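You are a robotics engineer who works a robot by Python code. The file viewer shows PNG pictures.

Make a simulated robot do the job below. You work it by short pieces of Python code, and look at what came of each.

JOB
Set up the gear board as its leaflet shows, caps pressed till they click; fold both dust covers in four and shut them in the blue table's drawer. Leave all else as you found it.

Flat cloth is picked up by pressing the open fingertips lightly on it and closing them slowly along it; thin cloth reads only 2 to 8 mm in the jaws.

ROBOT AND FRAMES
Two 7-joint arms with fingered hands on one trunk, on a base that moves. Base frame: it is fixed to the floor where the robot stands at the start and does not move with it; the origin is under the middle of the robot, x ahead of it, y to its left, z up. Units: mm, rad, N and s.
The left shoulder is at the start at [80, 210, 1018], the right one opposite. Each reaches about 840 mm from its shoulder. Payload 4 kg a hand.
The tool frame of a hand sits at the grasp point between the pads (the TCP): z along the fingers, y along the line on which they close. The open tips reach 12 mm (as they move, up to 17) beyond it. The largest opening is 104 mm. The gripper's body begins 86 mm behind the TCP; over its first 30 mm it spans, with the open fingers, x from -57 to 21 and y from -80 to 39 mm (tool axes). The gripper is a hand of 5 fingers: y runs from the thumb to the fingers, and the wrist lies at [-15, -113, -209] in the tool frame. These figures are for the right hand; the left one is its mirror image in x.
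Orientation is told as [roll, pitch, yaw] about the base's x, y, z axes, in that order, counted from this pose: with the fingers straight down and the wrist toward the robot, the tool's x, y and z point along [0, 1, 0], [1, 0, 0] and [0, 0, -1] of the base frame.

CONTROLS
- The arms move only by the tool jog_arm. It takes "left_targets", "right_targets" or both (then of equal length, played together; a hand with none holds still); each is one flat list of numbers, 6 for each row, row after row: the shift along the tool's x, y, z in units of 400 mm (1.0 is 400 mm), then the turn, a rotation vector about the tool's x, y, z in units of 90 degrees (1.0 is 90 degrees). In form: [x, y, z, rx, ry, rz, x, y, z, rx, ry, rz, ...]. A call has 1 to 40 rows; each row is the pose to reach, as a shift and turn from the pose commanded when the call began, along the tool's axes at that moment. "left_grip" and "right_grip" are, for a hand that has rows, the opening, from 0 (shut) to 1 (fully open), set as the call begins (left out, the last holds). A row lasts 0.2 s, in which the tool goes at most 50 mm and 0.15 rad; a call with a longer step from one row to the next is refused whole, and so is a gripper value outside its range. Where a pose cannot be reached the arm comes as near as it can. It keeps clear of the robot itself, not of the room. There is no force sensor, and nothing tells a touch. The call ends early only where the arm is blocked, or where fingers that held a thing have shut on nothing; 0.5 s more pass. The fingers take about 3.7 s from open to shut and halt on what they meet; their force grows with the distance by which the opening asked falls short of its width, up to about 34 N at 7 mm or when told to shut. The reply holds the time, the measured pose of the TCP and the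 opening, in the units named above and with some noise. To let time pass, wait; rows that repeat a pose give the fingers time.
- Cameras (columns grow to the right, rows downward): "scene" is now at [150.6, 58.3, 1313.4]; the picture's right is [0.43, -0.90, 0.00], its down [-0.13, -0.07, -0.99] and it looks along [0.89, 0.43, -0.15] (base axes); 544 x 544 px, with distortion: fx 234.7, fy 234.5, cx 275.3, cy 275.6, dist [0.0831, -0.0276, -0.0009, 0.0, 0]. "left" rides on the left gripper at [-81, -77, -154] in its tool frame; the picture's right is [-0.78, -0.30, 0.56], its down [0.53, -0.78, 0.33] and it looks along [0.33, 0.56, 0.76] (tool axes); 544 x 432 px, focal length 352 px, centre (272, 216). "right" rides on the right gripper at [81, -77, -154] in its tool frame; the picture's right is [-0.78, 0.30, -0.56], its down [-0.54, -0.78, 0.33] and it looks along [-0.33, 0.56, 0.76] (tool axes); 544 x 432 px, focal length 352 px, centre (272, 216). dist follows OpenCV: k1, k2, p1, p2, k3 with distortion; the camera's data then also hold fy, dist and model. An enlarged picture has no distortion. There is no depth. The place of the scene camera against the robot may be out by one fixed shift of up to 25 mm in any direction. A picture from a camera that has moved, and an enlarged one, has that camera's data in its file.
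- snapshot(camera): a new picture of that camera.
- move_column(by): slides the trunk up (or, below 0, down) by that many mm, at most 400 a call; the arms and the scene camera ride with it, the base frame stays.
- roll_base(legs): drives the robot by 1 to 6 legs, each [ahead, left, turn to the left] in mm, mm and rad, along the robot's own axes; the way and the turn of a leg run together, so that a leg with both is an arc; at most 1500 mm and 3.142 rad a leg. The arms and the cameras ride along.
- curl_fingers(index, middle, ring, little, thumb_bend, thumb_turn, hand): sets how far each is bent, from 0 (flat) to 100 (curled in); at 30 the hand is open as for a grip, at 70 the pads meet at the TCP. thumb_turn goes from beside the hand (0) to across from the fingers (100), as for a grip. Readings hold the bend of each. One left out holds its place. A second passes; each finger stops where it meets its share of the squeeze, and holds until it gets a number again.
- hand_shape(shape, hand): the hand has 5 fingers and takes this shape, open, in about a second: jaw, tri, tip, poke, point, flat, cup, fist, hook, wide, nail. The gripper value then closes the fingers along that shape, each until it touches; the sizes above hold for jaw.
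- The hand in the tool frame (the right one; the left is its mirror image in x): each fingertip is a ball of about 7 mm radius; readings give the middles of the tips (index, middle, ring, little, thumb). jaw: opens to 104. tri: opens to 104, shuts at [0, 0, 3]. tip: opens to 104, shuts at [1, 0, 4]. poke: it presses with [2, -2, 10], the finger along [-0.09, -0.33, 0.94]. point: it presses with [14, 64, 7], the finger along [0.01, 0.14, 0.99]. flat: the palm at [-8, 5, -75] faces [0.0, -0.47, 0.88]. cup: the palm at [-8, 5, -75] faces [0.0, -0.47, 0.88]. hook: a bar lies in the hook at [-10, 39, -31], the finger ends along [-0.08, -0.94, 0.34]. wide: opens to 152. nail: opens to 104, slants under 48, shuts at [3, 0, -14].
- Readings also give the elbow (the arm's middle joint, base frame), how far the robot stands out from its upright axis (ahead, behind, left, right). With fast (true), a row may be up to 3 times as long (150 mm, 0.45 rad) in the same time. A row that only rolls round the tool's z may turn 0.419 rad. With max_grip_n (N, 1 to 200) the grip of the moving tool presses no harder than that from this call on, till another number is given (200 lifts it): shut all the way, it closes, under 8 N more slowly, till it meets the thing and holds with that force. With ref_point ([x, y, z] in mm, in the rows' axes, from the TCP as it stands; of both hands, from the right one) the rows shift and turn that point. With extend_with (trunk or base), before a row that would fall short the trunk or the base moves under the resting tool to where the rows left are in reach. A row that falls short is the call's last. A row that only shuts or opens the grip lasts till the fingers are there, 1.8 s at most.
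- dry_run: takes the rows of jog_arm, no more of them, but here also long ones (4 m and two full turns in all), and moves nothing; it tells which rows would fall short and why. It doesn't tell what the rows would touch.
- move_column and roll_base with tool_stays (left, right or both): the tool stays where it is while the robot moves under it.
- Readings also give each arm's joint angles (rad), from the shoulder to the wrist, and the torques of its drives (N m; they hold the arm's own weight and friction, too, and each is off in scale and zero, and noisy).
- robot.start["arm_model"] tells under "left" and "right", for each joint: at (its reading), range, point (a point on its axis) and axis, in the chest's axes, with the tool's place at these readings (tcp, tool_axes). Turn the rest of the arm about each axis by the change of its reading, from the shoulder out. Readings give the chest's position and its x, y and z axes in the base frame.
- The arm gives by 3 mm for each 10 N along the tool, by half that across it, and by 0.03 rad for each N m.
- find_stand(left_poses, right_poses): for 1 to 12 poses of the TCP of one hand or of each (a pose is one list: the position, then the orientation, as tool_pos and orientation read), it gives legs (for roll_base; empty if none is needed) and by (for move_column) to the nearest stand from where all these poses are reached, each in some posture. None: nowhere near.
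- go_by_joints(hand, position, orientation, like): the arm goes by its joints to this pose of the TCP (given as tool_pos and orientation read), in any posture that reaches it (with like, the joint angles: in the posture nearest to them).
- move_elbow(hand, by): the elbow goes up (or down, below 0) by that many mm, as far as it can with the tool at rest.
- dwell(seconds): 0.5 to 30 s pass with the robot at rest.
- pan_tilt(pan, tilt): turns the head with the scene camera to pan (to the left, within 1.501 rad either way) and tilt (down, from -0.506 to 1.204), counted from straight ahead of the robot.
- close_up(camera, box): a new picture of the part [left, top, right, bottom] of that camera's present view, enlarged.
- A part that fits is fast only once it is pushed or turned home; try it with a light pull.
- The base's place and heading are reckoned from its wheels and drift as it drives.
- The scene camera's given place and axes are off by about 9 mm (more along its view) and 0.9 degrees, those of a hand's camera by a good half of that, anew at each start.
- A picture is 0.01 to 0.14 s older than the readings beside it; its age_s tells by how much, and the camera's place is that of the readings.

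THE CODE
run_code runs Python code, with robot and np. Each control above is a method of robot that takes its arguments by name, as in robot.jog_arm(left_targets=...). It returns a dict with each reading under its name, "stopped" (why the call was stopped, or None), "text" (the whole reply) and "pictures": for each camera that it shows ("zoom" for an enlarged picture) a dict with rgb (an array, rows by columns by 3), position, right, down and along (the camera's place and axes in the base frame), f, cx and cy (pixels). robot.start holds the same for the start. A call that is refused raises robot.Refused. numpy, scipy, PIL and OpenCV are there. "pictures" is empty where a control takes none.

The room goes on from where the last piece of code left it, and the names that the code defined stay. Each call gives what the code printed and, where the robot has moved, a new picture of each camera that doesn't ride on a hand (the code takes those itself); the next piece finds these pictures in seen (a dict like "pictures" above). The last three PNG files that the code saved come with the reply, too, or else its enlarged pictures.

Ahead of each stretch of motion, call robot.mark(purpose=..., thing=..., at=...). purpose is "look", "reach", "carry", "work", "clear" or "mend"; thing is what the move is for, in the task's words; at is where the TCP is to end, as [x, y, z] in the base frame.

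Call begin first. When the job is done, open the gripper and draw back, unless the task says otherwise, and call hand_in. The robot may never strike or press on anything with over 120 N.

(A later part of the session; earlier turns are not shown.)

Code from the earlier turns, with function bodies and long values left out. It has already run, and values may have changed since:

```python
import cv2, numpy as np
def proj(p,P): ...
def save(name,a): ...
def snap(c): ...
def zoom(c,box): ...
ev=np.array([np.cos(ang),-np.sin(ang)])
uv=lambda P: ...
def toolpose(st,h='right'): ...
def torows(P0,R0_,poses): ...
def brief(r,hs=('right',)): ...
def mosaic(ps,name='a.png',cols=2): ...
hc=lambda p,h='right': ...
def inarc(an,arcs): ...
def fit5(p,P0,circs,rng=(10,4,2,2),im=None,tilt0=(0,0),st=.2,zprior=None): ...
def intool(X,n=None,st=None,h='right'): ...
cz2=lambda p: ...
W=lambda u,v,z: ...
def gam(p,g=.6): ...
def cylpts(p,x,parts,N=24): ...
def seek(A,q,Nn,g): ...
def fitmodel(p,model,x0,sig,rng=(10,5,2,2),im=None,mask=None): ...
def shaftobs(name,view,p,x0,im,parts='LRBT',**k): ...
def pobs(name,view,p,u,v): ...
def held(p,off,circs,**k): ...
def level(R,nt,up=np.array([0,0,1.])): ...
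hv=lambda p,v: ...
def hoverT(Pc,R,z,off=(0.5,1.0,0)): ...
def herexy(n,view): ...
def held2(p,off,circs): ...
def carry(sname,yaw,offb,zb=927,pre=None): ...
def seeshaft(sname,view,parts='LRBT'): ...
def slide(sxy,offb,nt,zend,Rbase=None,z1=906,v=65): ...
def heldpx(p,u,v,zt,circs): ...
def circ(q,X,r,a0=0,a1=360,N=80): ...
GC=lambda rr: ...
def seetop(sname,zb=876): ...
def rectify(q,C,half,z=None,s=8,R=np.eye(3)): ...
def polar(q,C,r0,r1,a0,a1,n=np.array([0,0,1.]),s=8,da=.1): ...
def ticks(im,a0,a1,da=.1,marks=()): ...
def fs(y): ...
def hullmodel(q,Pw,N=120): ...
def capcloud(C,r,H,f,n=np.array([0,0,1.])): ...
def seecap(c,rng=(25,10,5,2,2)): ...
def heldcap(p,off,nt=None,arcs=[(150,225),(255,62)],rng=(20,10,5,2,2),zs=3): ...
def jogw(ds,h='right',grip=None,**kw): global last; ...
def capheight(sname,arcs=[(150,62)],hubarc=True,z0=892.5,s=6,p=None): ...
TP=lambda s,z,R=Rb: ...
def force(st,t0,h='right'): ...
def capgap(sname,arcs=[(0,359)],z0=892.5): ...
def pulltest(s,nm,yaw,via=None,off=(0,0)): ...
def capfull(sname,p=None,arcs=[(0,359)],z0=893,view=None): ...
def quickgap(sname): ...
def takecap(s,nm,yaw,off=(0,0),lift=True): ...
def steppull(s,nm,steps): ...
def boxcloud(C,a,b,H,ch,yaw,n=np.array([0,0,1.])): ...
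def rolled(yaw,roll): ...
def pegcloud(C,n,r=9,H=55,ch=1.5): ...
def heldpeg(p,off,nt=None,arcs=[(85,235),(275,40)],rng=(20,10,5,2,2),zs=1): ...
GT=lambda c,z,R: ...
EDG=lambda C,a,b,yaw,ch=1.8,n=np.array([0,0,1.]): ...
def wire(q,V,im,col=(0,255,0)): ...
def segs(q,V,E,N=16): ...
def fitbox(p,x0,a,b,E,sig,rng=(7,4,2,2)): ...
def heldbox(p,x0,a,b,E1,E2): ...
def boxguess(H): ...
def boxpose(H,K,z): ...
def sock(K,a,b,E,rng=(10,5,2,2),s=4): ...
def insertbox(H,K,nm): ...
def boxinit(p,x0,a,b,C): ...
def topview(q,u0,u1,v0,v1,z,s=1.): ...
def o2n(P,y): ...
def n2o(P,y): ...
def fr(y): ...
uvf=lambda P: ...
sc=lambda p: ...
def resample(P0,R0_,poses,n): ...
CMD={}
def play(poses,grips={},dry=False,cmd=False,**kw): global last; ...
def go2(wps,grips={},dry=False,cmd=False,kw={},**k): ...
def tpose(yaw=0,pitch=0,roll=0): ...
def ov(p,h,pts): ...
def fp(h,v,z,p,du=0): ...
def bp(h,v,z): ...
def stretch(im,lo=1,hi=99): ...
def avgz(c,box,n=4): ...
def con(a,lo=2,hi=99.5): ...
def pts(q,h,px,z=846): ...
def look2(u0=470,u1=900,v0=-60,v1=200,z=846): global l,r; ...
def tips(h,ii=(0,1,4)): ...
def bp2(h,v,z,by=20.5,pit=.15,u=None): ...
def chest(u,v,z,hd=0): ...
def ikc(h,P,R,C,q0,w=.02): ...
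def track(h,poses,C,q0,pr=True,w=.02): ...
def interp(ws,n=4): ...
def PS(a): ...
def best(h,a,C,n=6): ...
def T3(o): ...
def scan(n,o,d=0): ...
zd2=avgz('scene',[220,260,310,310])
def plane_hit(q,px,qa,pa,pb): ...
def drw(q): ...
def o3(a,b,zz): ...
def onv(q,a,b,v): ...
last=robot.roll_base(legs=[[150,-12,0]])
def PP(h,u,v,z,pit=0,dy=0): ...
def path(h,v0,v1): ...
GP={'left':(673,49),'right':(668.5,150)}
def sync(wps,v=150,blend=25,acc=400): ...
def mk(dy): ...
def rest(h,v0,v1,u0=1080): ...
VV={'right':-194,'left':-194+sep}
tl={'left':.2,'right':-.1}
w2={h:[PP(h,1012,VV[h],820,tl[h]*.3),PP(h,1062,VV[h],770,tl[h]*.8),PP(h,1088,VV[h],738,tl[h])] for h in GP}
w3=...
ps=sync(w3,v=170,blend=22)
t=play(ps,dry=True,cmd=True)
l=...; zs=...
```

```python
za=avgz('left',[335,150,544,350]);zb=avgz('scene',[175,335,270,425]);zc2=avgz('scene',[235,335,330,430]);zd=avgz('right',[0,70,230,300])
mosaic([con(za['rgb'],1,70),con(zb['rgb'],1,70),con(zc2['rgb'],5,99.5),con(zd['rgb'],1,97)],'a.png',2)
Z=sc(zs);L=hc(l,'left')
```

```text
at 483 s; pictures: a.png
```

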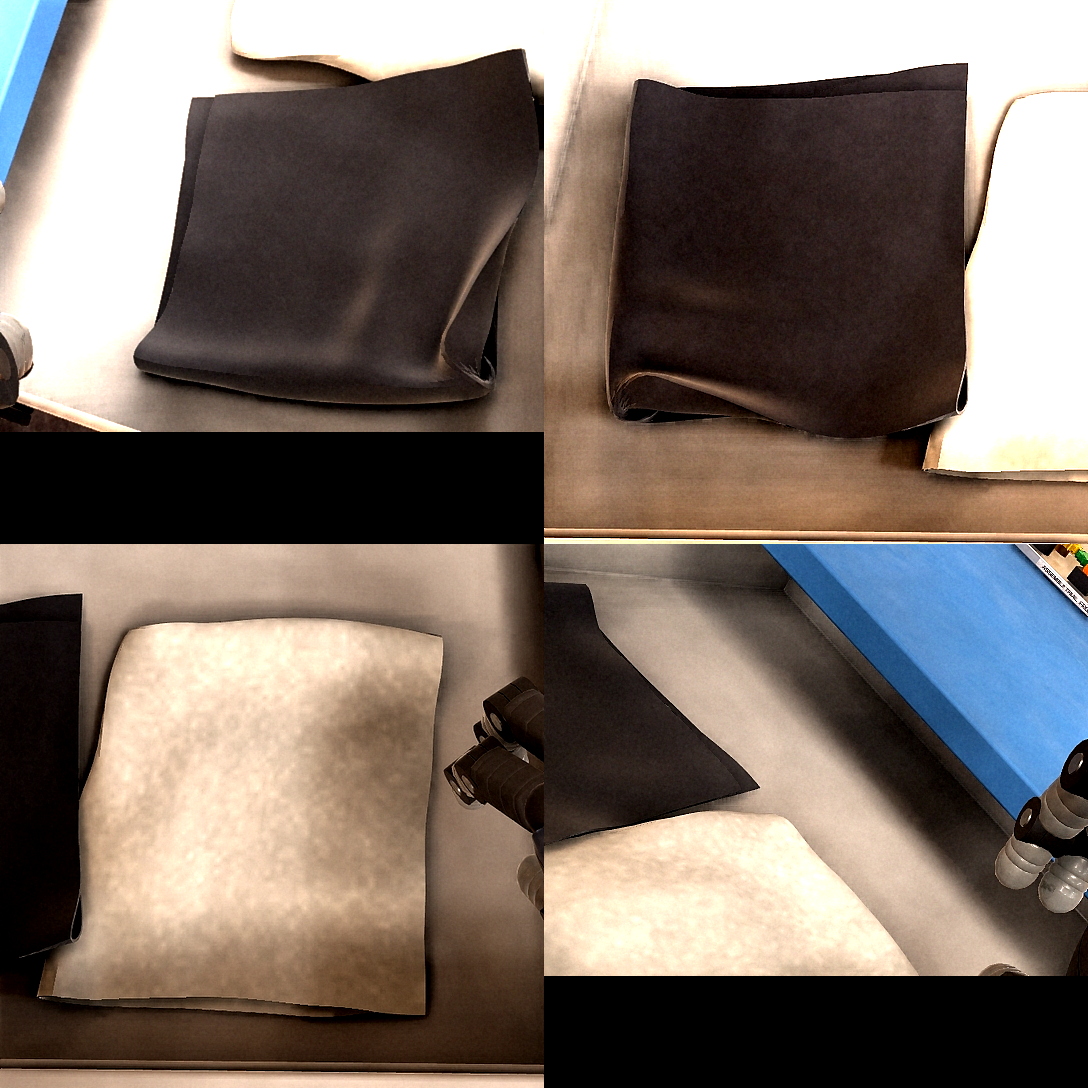

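```python
robot.mark(purpose='reach',thing="blue table's drawer front",at=[float(x) for x in W(790,-305,762)])
last=robot.roll_base(legs=[[-150,0,0]]);brief(last,('left','right'));HEAD=last['robot x, y, heading'][2];print(uvf(np.array(last['robot x, y, heading'])),last['right_joint angles'])
for h in GP: CMD[h]=toolpose(last,h)
zs=avgz('scene',[140,240,390,420]);zs['rgb']=np.clip(zs['rgb'],0,255).astype(np.uint8);Z=sc(zs)
im=gam(zs['rgb']).copy()
for P in [W(u,-287.5,zz) for u in (688,1166) for zz in (697,812)]+[W(u,-322,754) for u in (857,997)]+[W(u,-17,839.6) for u in (700,1247)]:
    cv2.circle(im,tuple(int(round(x)) for x in proj(Z,P)[0]),3,(255,0,0),1)
save('a.png',cv2.resize(im,None,fx=1.8,fy=1.8,interpolation=cv2.INTER_CUBIC))
for yw in (.3,.15,0):
    pu=[(W(785,-350,820),tpose(yw,-.7)),(W(790,-325,765),tpose(yw,-.85)),(W(790,-160,762),tpose(yw,-.85)),(W(790,-28,762),tpose(yw,-.85)),(W(770,-150,800),tpose(yw,-.7))]
    print(yw,robot.dry_run(right_targets=torows(*CMD['right'],pu))['text'].split('\n')[0])
```

```text
left pos [558.2, 707.6, 966.6] ori [0.004, -0.147, -1.126] w 24.4 elbow [307.0, 766.0, 948.0] stopped None t 485.4
right pos [410.1, 363.8, 895.4] ori [-0.002, -0.45, 0.246] w 23.1 elbow [-53.0, 344.0, 1138.0] stopped None t 485.4
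[ 851.681 -591.5  ] [-0.065, -1.154, -0.049, 2.306, 1.279, -0.356, -1.499]
0.3 every row is in reach
0.15 every row is in reach
0 every row is in reach
at 485 s; pictures: scene, a.png
```

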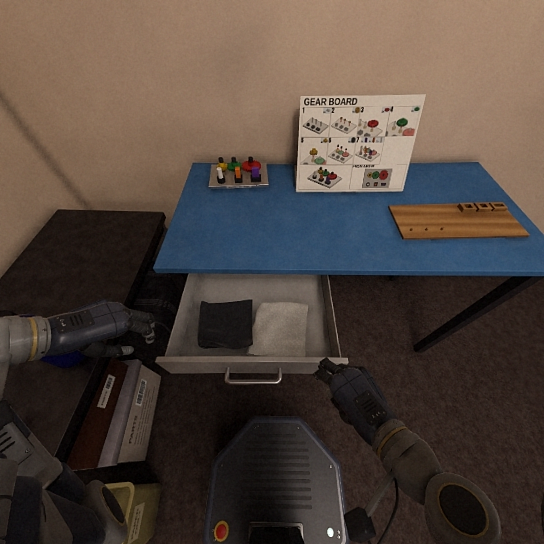

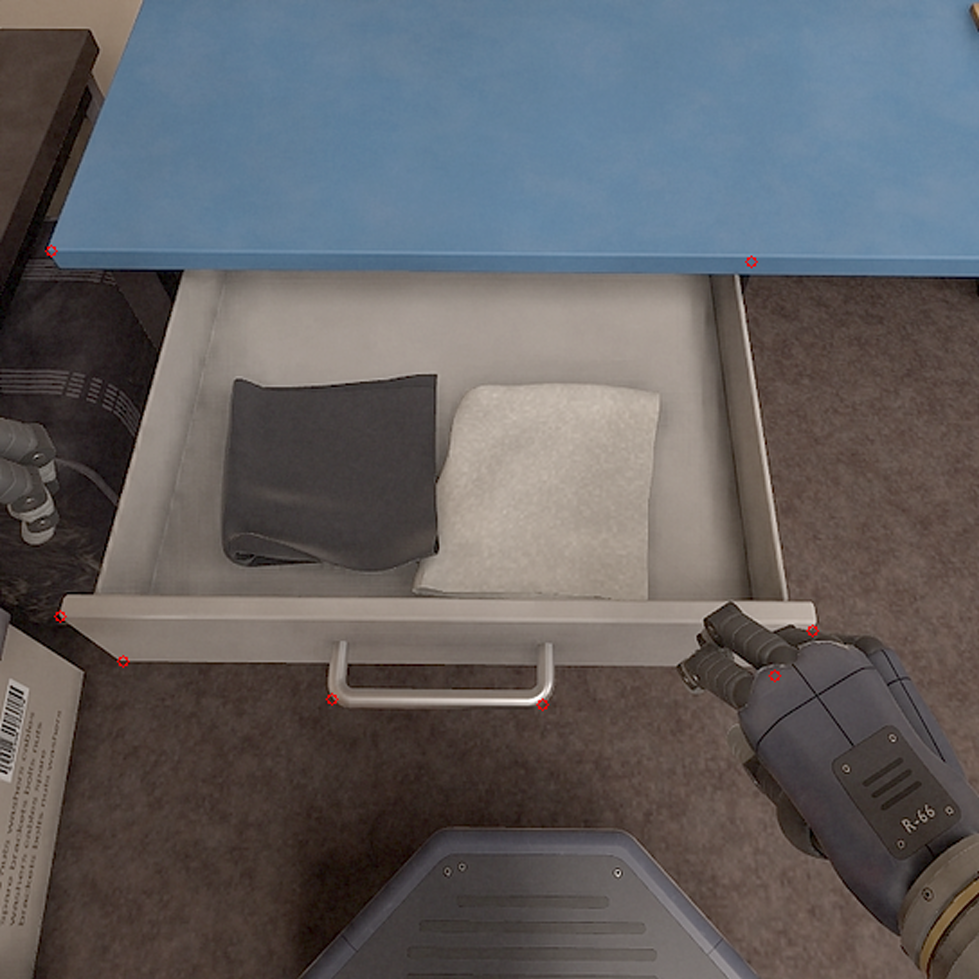

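```python
RP=tpose(.15,-.85)
robot.mark(purpose='work',thing="blue table's drawer: push shut",at=[float(x) for x in W(795,-27,760)])
ps=sync({'right':[(W(785,-350,820),tpose(.2,-.7)),(W(795,-328,766),RP),(W(795,-306,760),RP)]},v=120,blend=15)
t=play(ps,dry=True,cmd=True);print(t.split('\n')[0])
if t.startswith('every'):
    play(ps,grips={'right':0},cmd=True,max_grip_n=30)
    print(tips('right'))
    ps=sync({'right':[(W(795,-37,760),RP)]},v=85,acc=150)
    t=play(ps,dry=True,cmd=True);print(t.split('\n')[0])
    if t.startswith('every'):
        play(ps,cmd=True);print(tips('right'),last['right_joint torques'])
        r=snap('right');z=zoom('scene',[170,235,370,320]);mosaic([gam(r['rgb']),gam(z['rgb'])],'a.png',2)
```

```text
every row is in reach
right pos [457.1, 384.2, 759.8] ori [0.002, -0.85, -0.11] w 0.0 elbow [58.0, 226.0, 999.0] stopped None t 488.2
[array([ 807. , -300.7,  759.4]), array([ 785.9, -300.7,  759.6]), array([ 796. , -307. ,  757.6])]
every row is in reach
right pos [716.0, 316.8, 759.7] ori [-0.002, -0.848, -0.105] w 0.0 elbow [212.0, 293.0, 940.0] stopped None t 492.3
[array([805.9, -33.5, 758.8]), array([786.8, -34.6, 758.8]), array([795.9, -40.1, 755. ])] [0.65, 6.41, -0.15, 7.23, -0.15, 1.34, 0.06]
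at 492 s; pictures: scene, a.png
```

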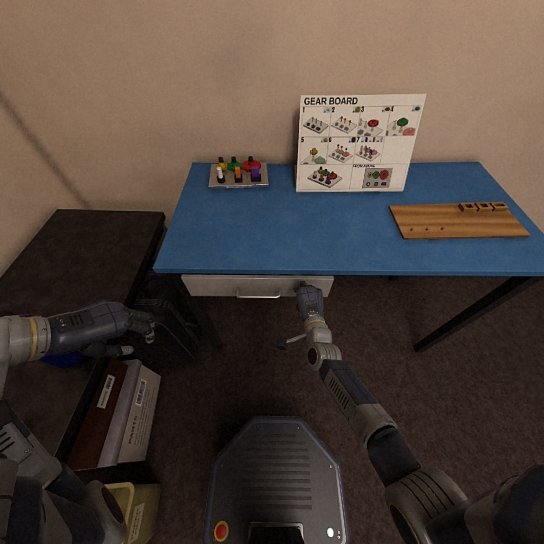

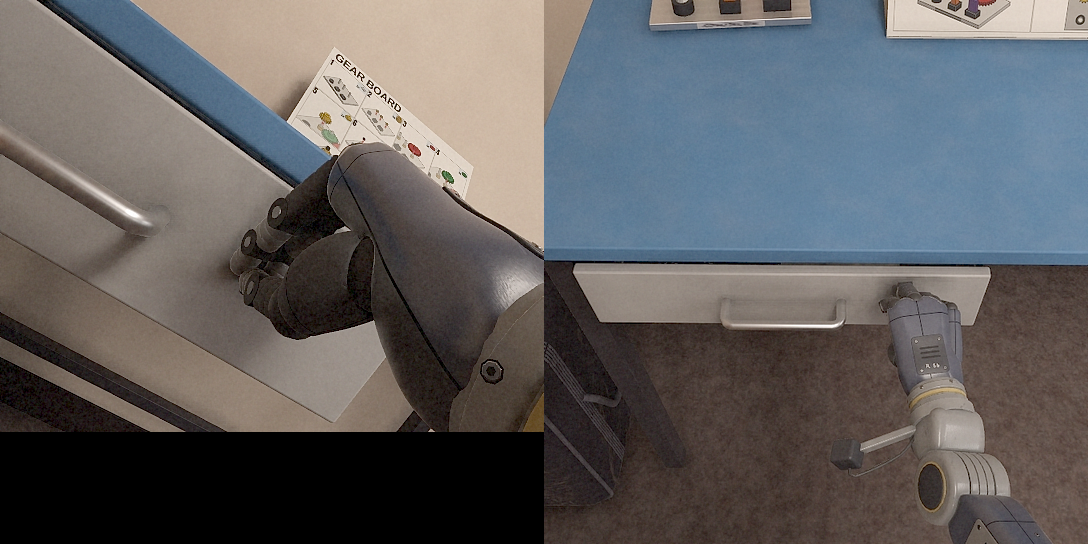

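```python
t0=last['right_joint torques']
play({'right':[(W(795,v,760),RP) for v in (-33,-29,-25,-22,-20.5)]},cmd=True)
F=force(last,t0,'right')[0];print('F along v',F[:2]@ev,F,uvf(np.array(last['right_tool_pos'])),tips('right'))
zf=avgz('scene',[220,260,310,310]);r=snap('right')
im=gam(np.clip(zf['rgb'],0,255));mosaic([gam(np.clip(zd2['rgb'],0,255)),im],'a.png',2)
```

```text
right pos [730.6, 313.1, 760.1] ori [-0.002, -0.848, -0.105] w 0.0 elbow [226.0, 298.0, 940.0] stopped None t 493.6
F along v -4.091208497822179 [-4.015  0.817  0.883] [796.506 -22.922] [array([806.1, -18.4, 759.2]), array([787.5, -20.2, 758.9]), array([797.9, -26.4, 756. ])]
at 494 s; pictures: scene, a.png
```

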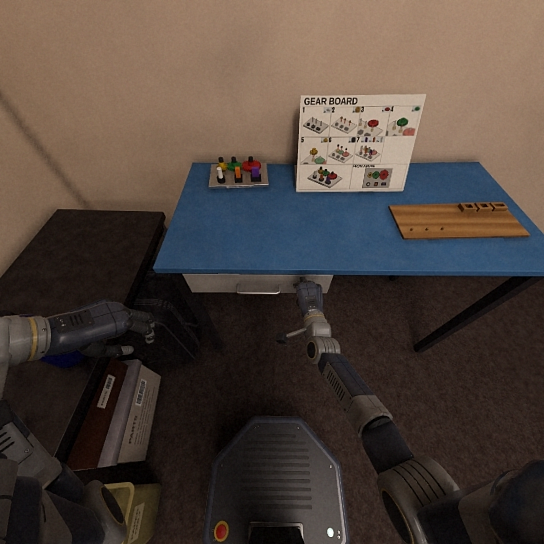

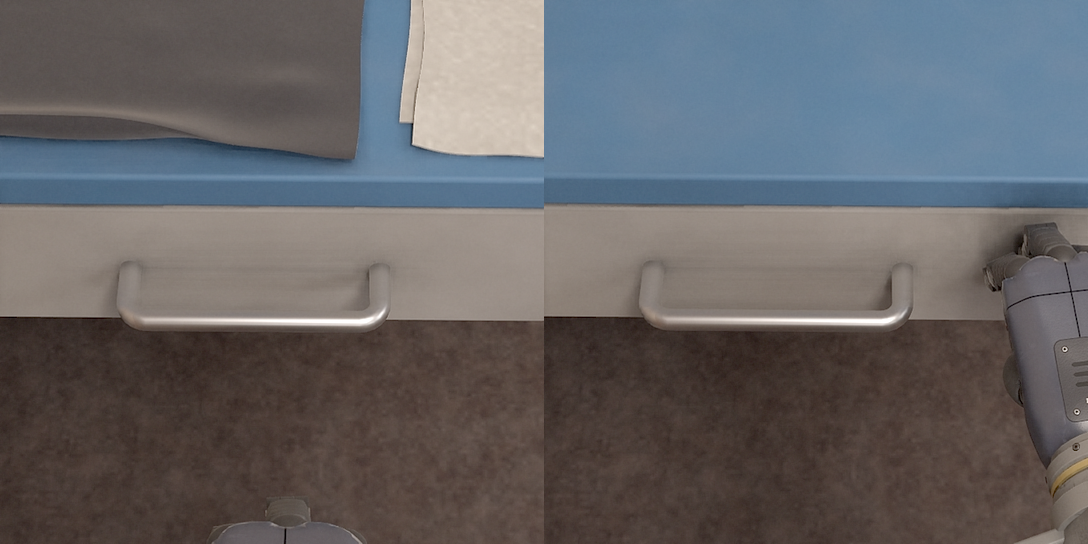

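```python
robot.mark(purpose='clear',thing="blue table's drawer",at=[float(x) for x in W(730,-220,850)])
ps=sync({'right':[(W(790,-70,765),RP),(W(730,-220,850),tpose(.2,-.6))],'left':[CMD['left'],CMD['left']]},v=150)
t=play(ps,dry=True,cmd=True);print(t.split('\n')[0])
if t.startswith('every'):
    play({h:ps[h][:3] for h in ps},grips={'left':.8},cmd=True) if False else None
    play(ps,grips={'right':.7,'left':.7},cmd=True)
zf=avgz('scene',[160,240,370,320]);zg=avgz('scene',[200,140,280,200]);zl=avgz('scene',[300,150,410,200]);zt_=avgz('scene',[380,180,544,260])
mosaic([gam(np.clip(x['rgb'],0,255)) for x in (zf,zg,zl,zt_)],'a.png',2)
```

```text
every row is in reach
right pos [523.8, 299.2, 849.6] ori [0.002, -0.599, -0.056] w 72.8 elbow [21.0, 339.0, 1024.0] stopped None t 496.5
left pos [559.5, 707.6, 966.1] ori [0.004, -0.147, -1.126] w 71.1 elbow [307.0, 767.0, 948.0] stopped None t 496.5
at 497 s; pictures: scene, a.png
```

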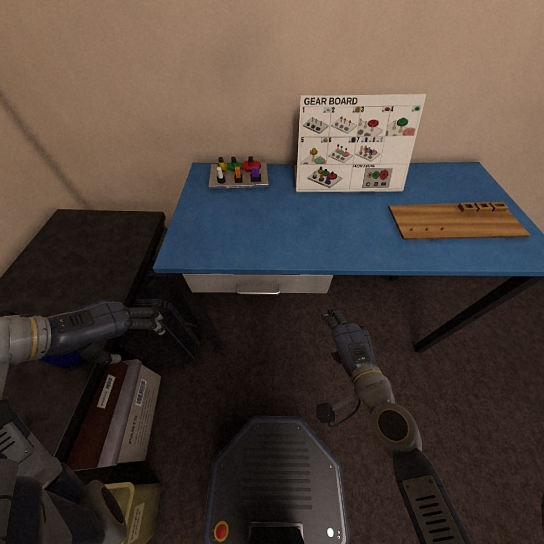

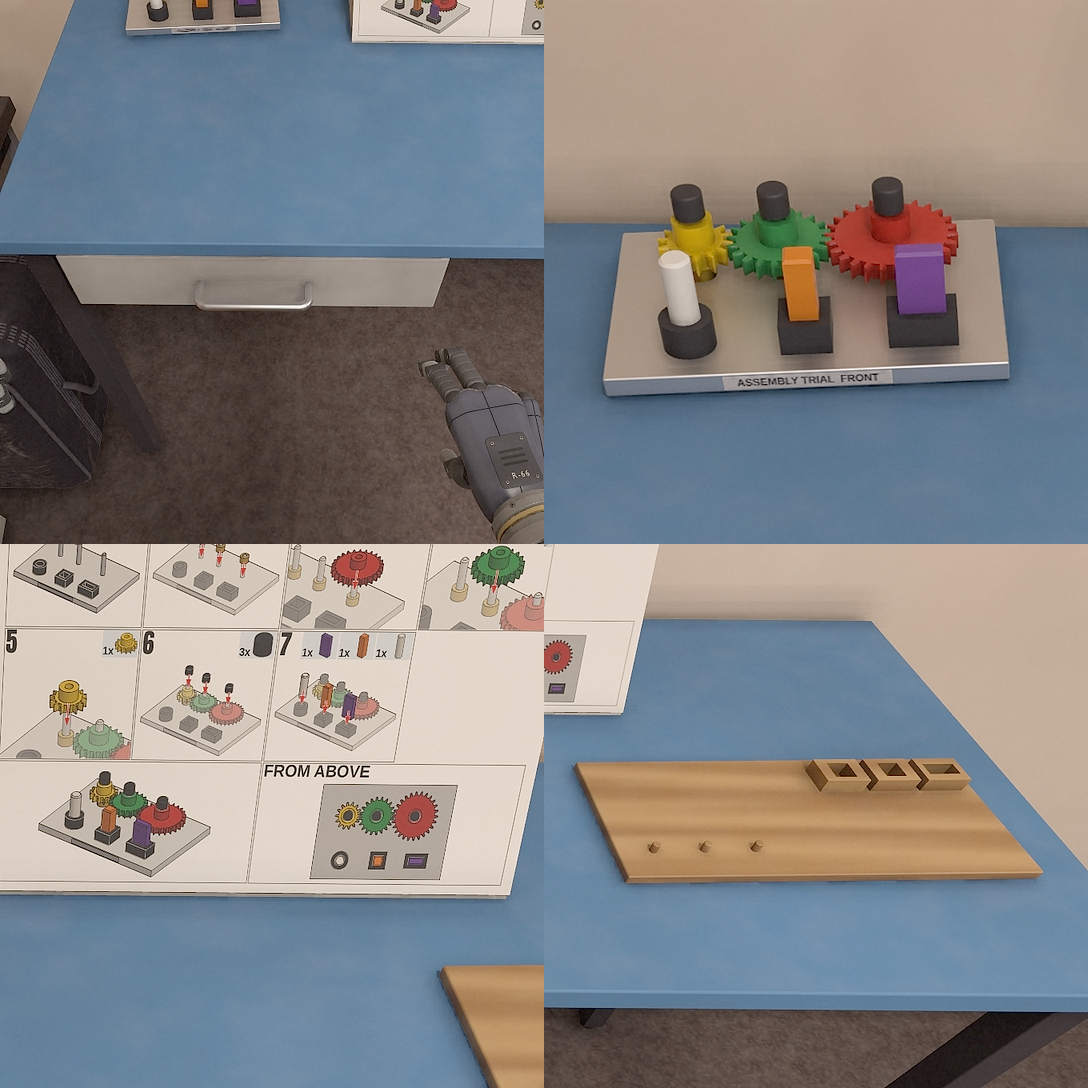

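Request:
hand_in()

```text
Handed in.
```

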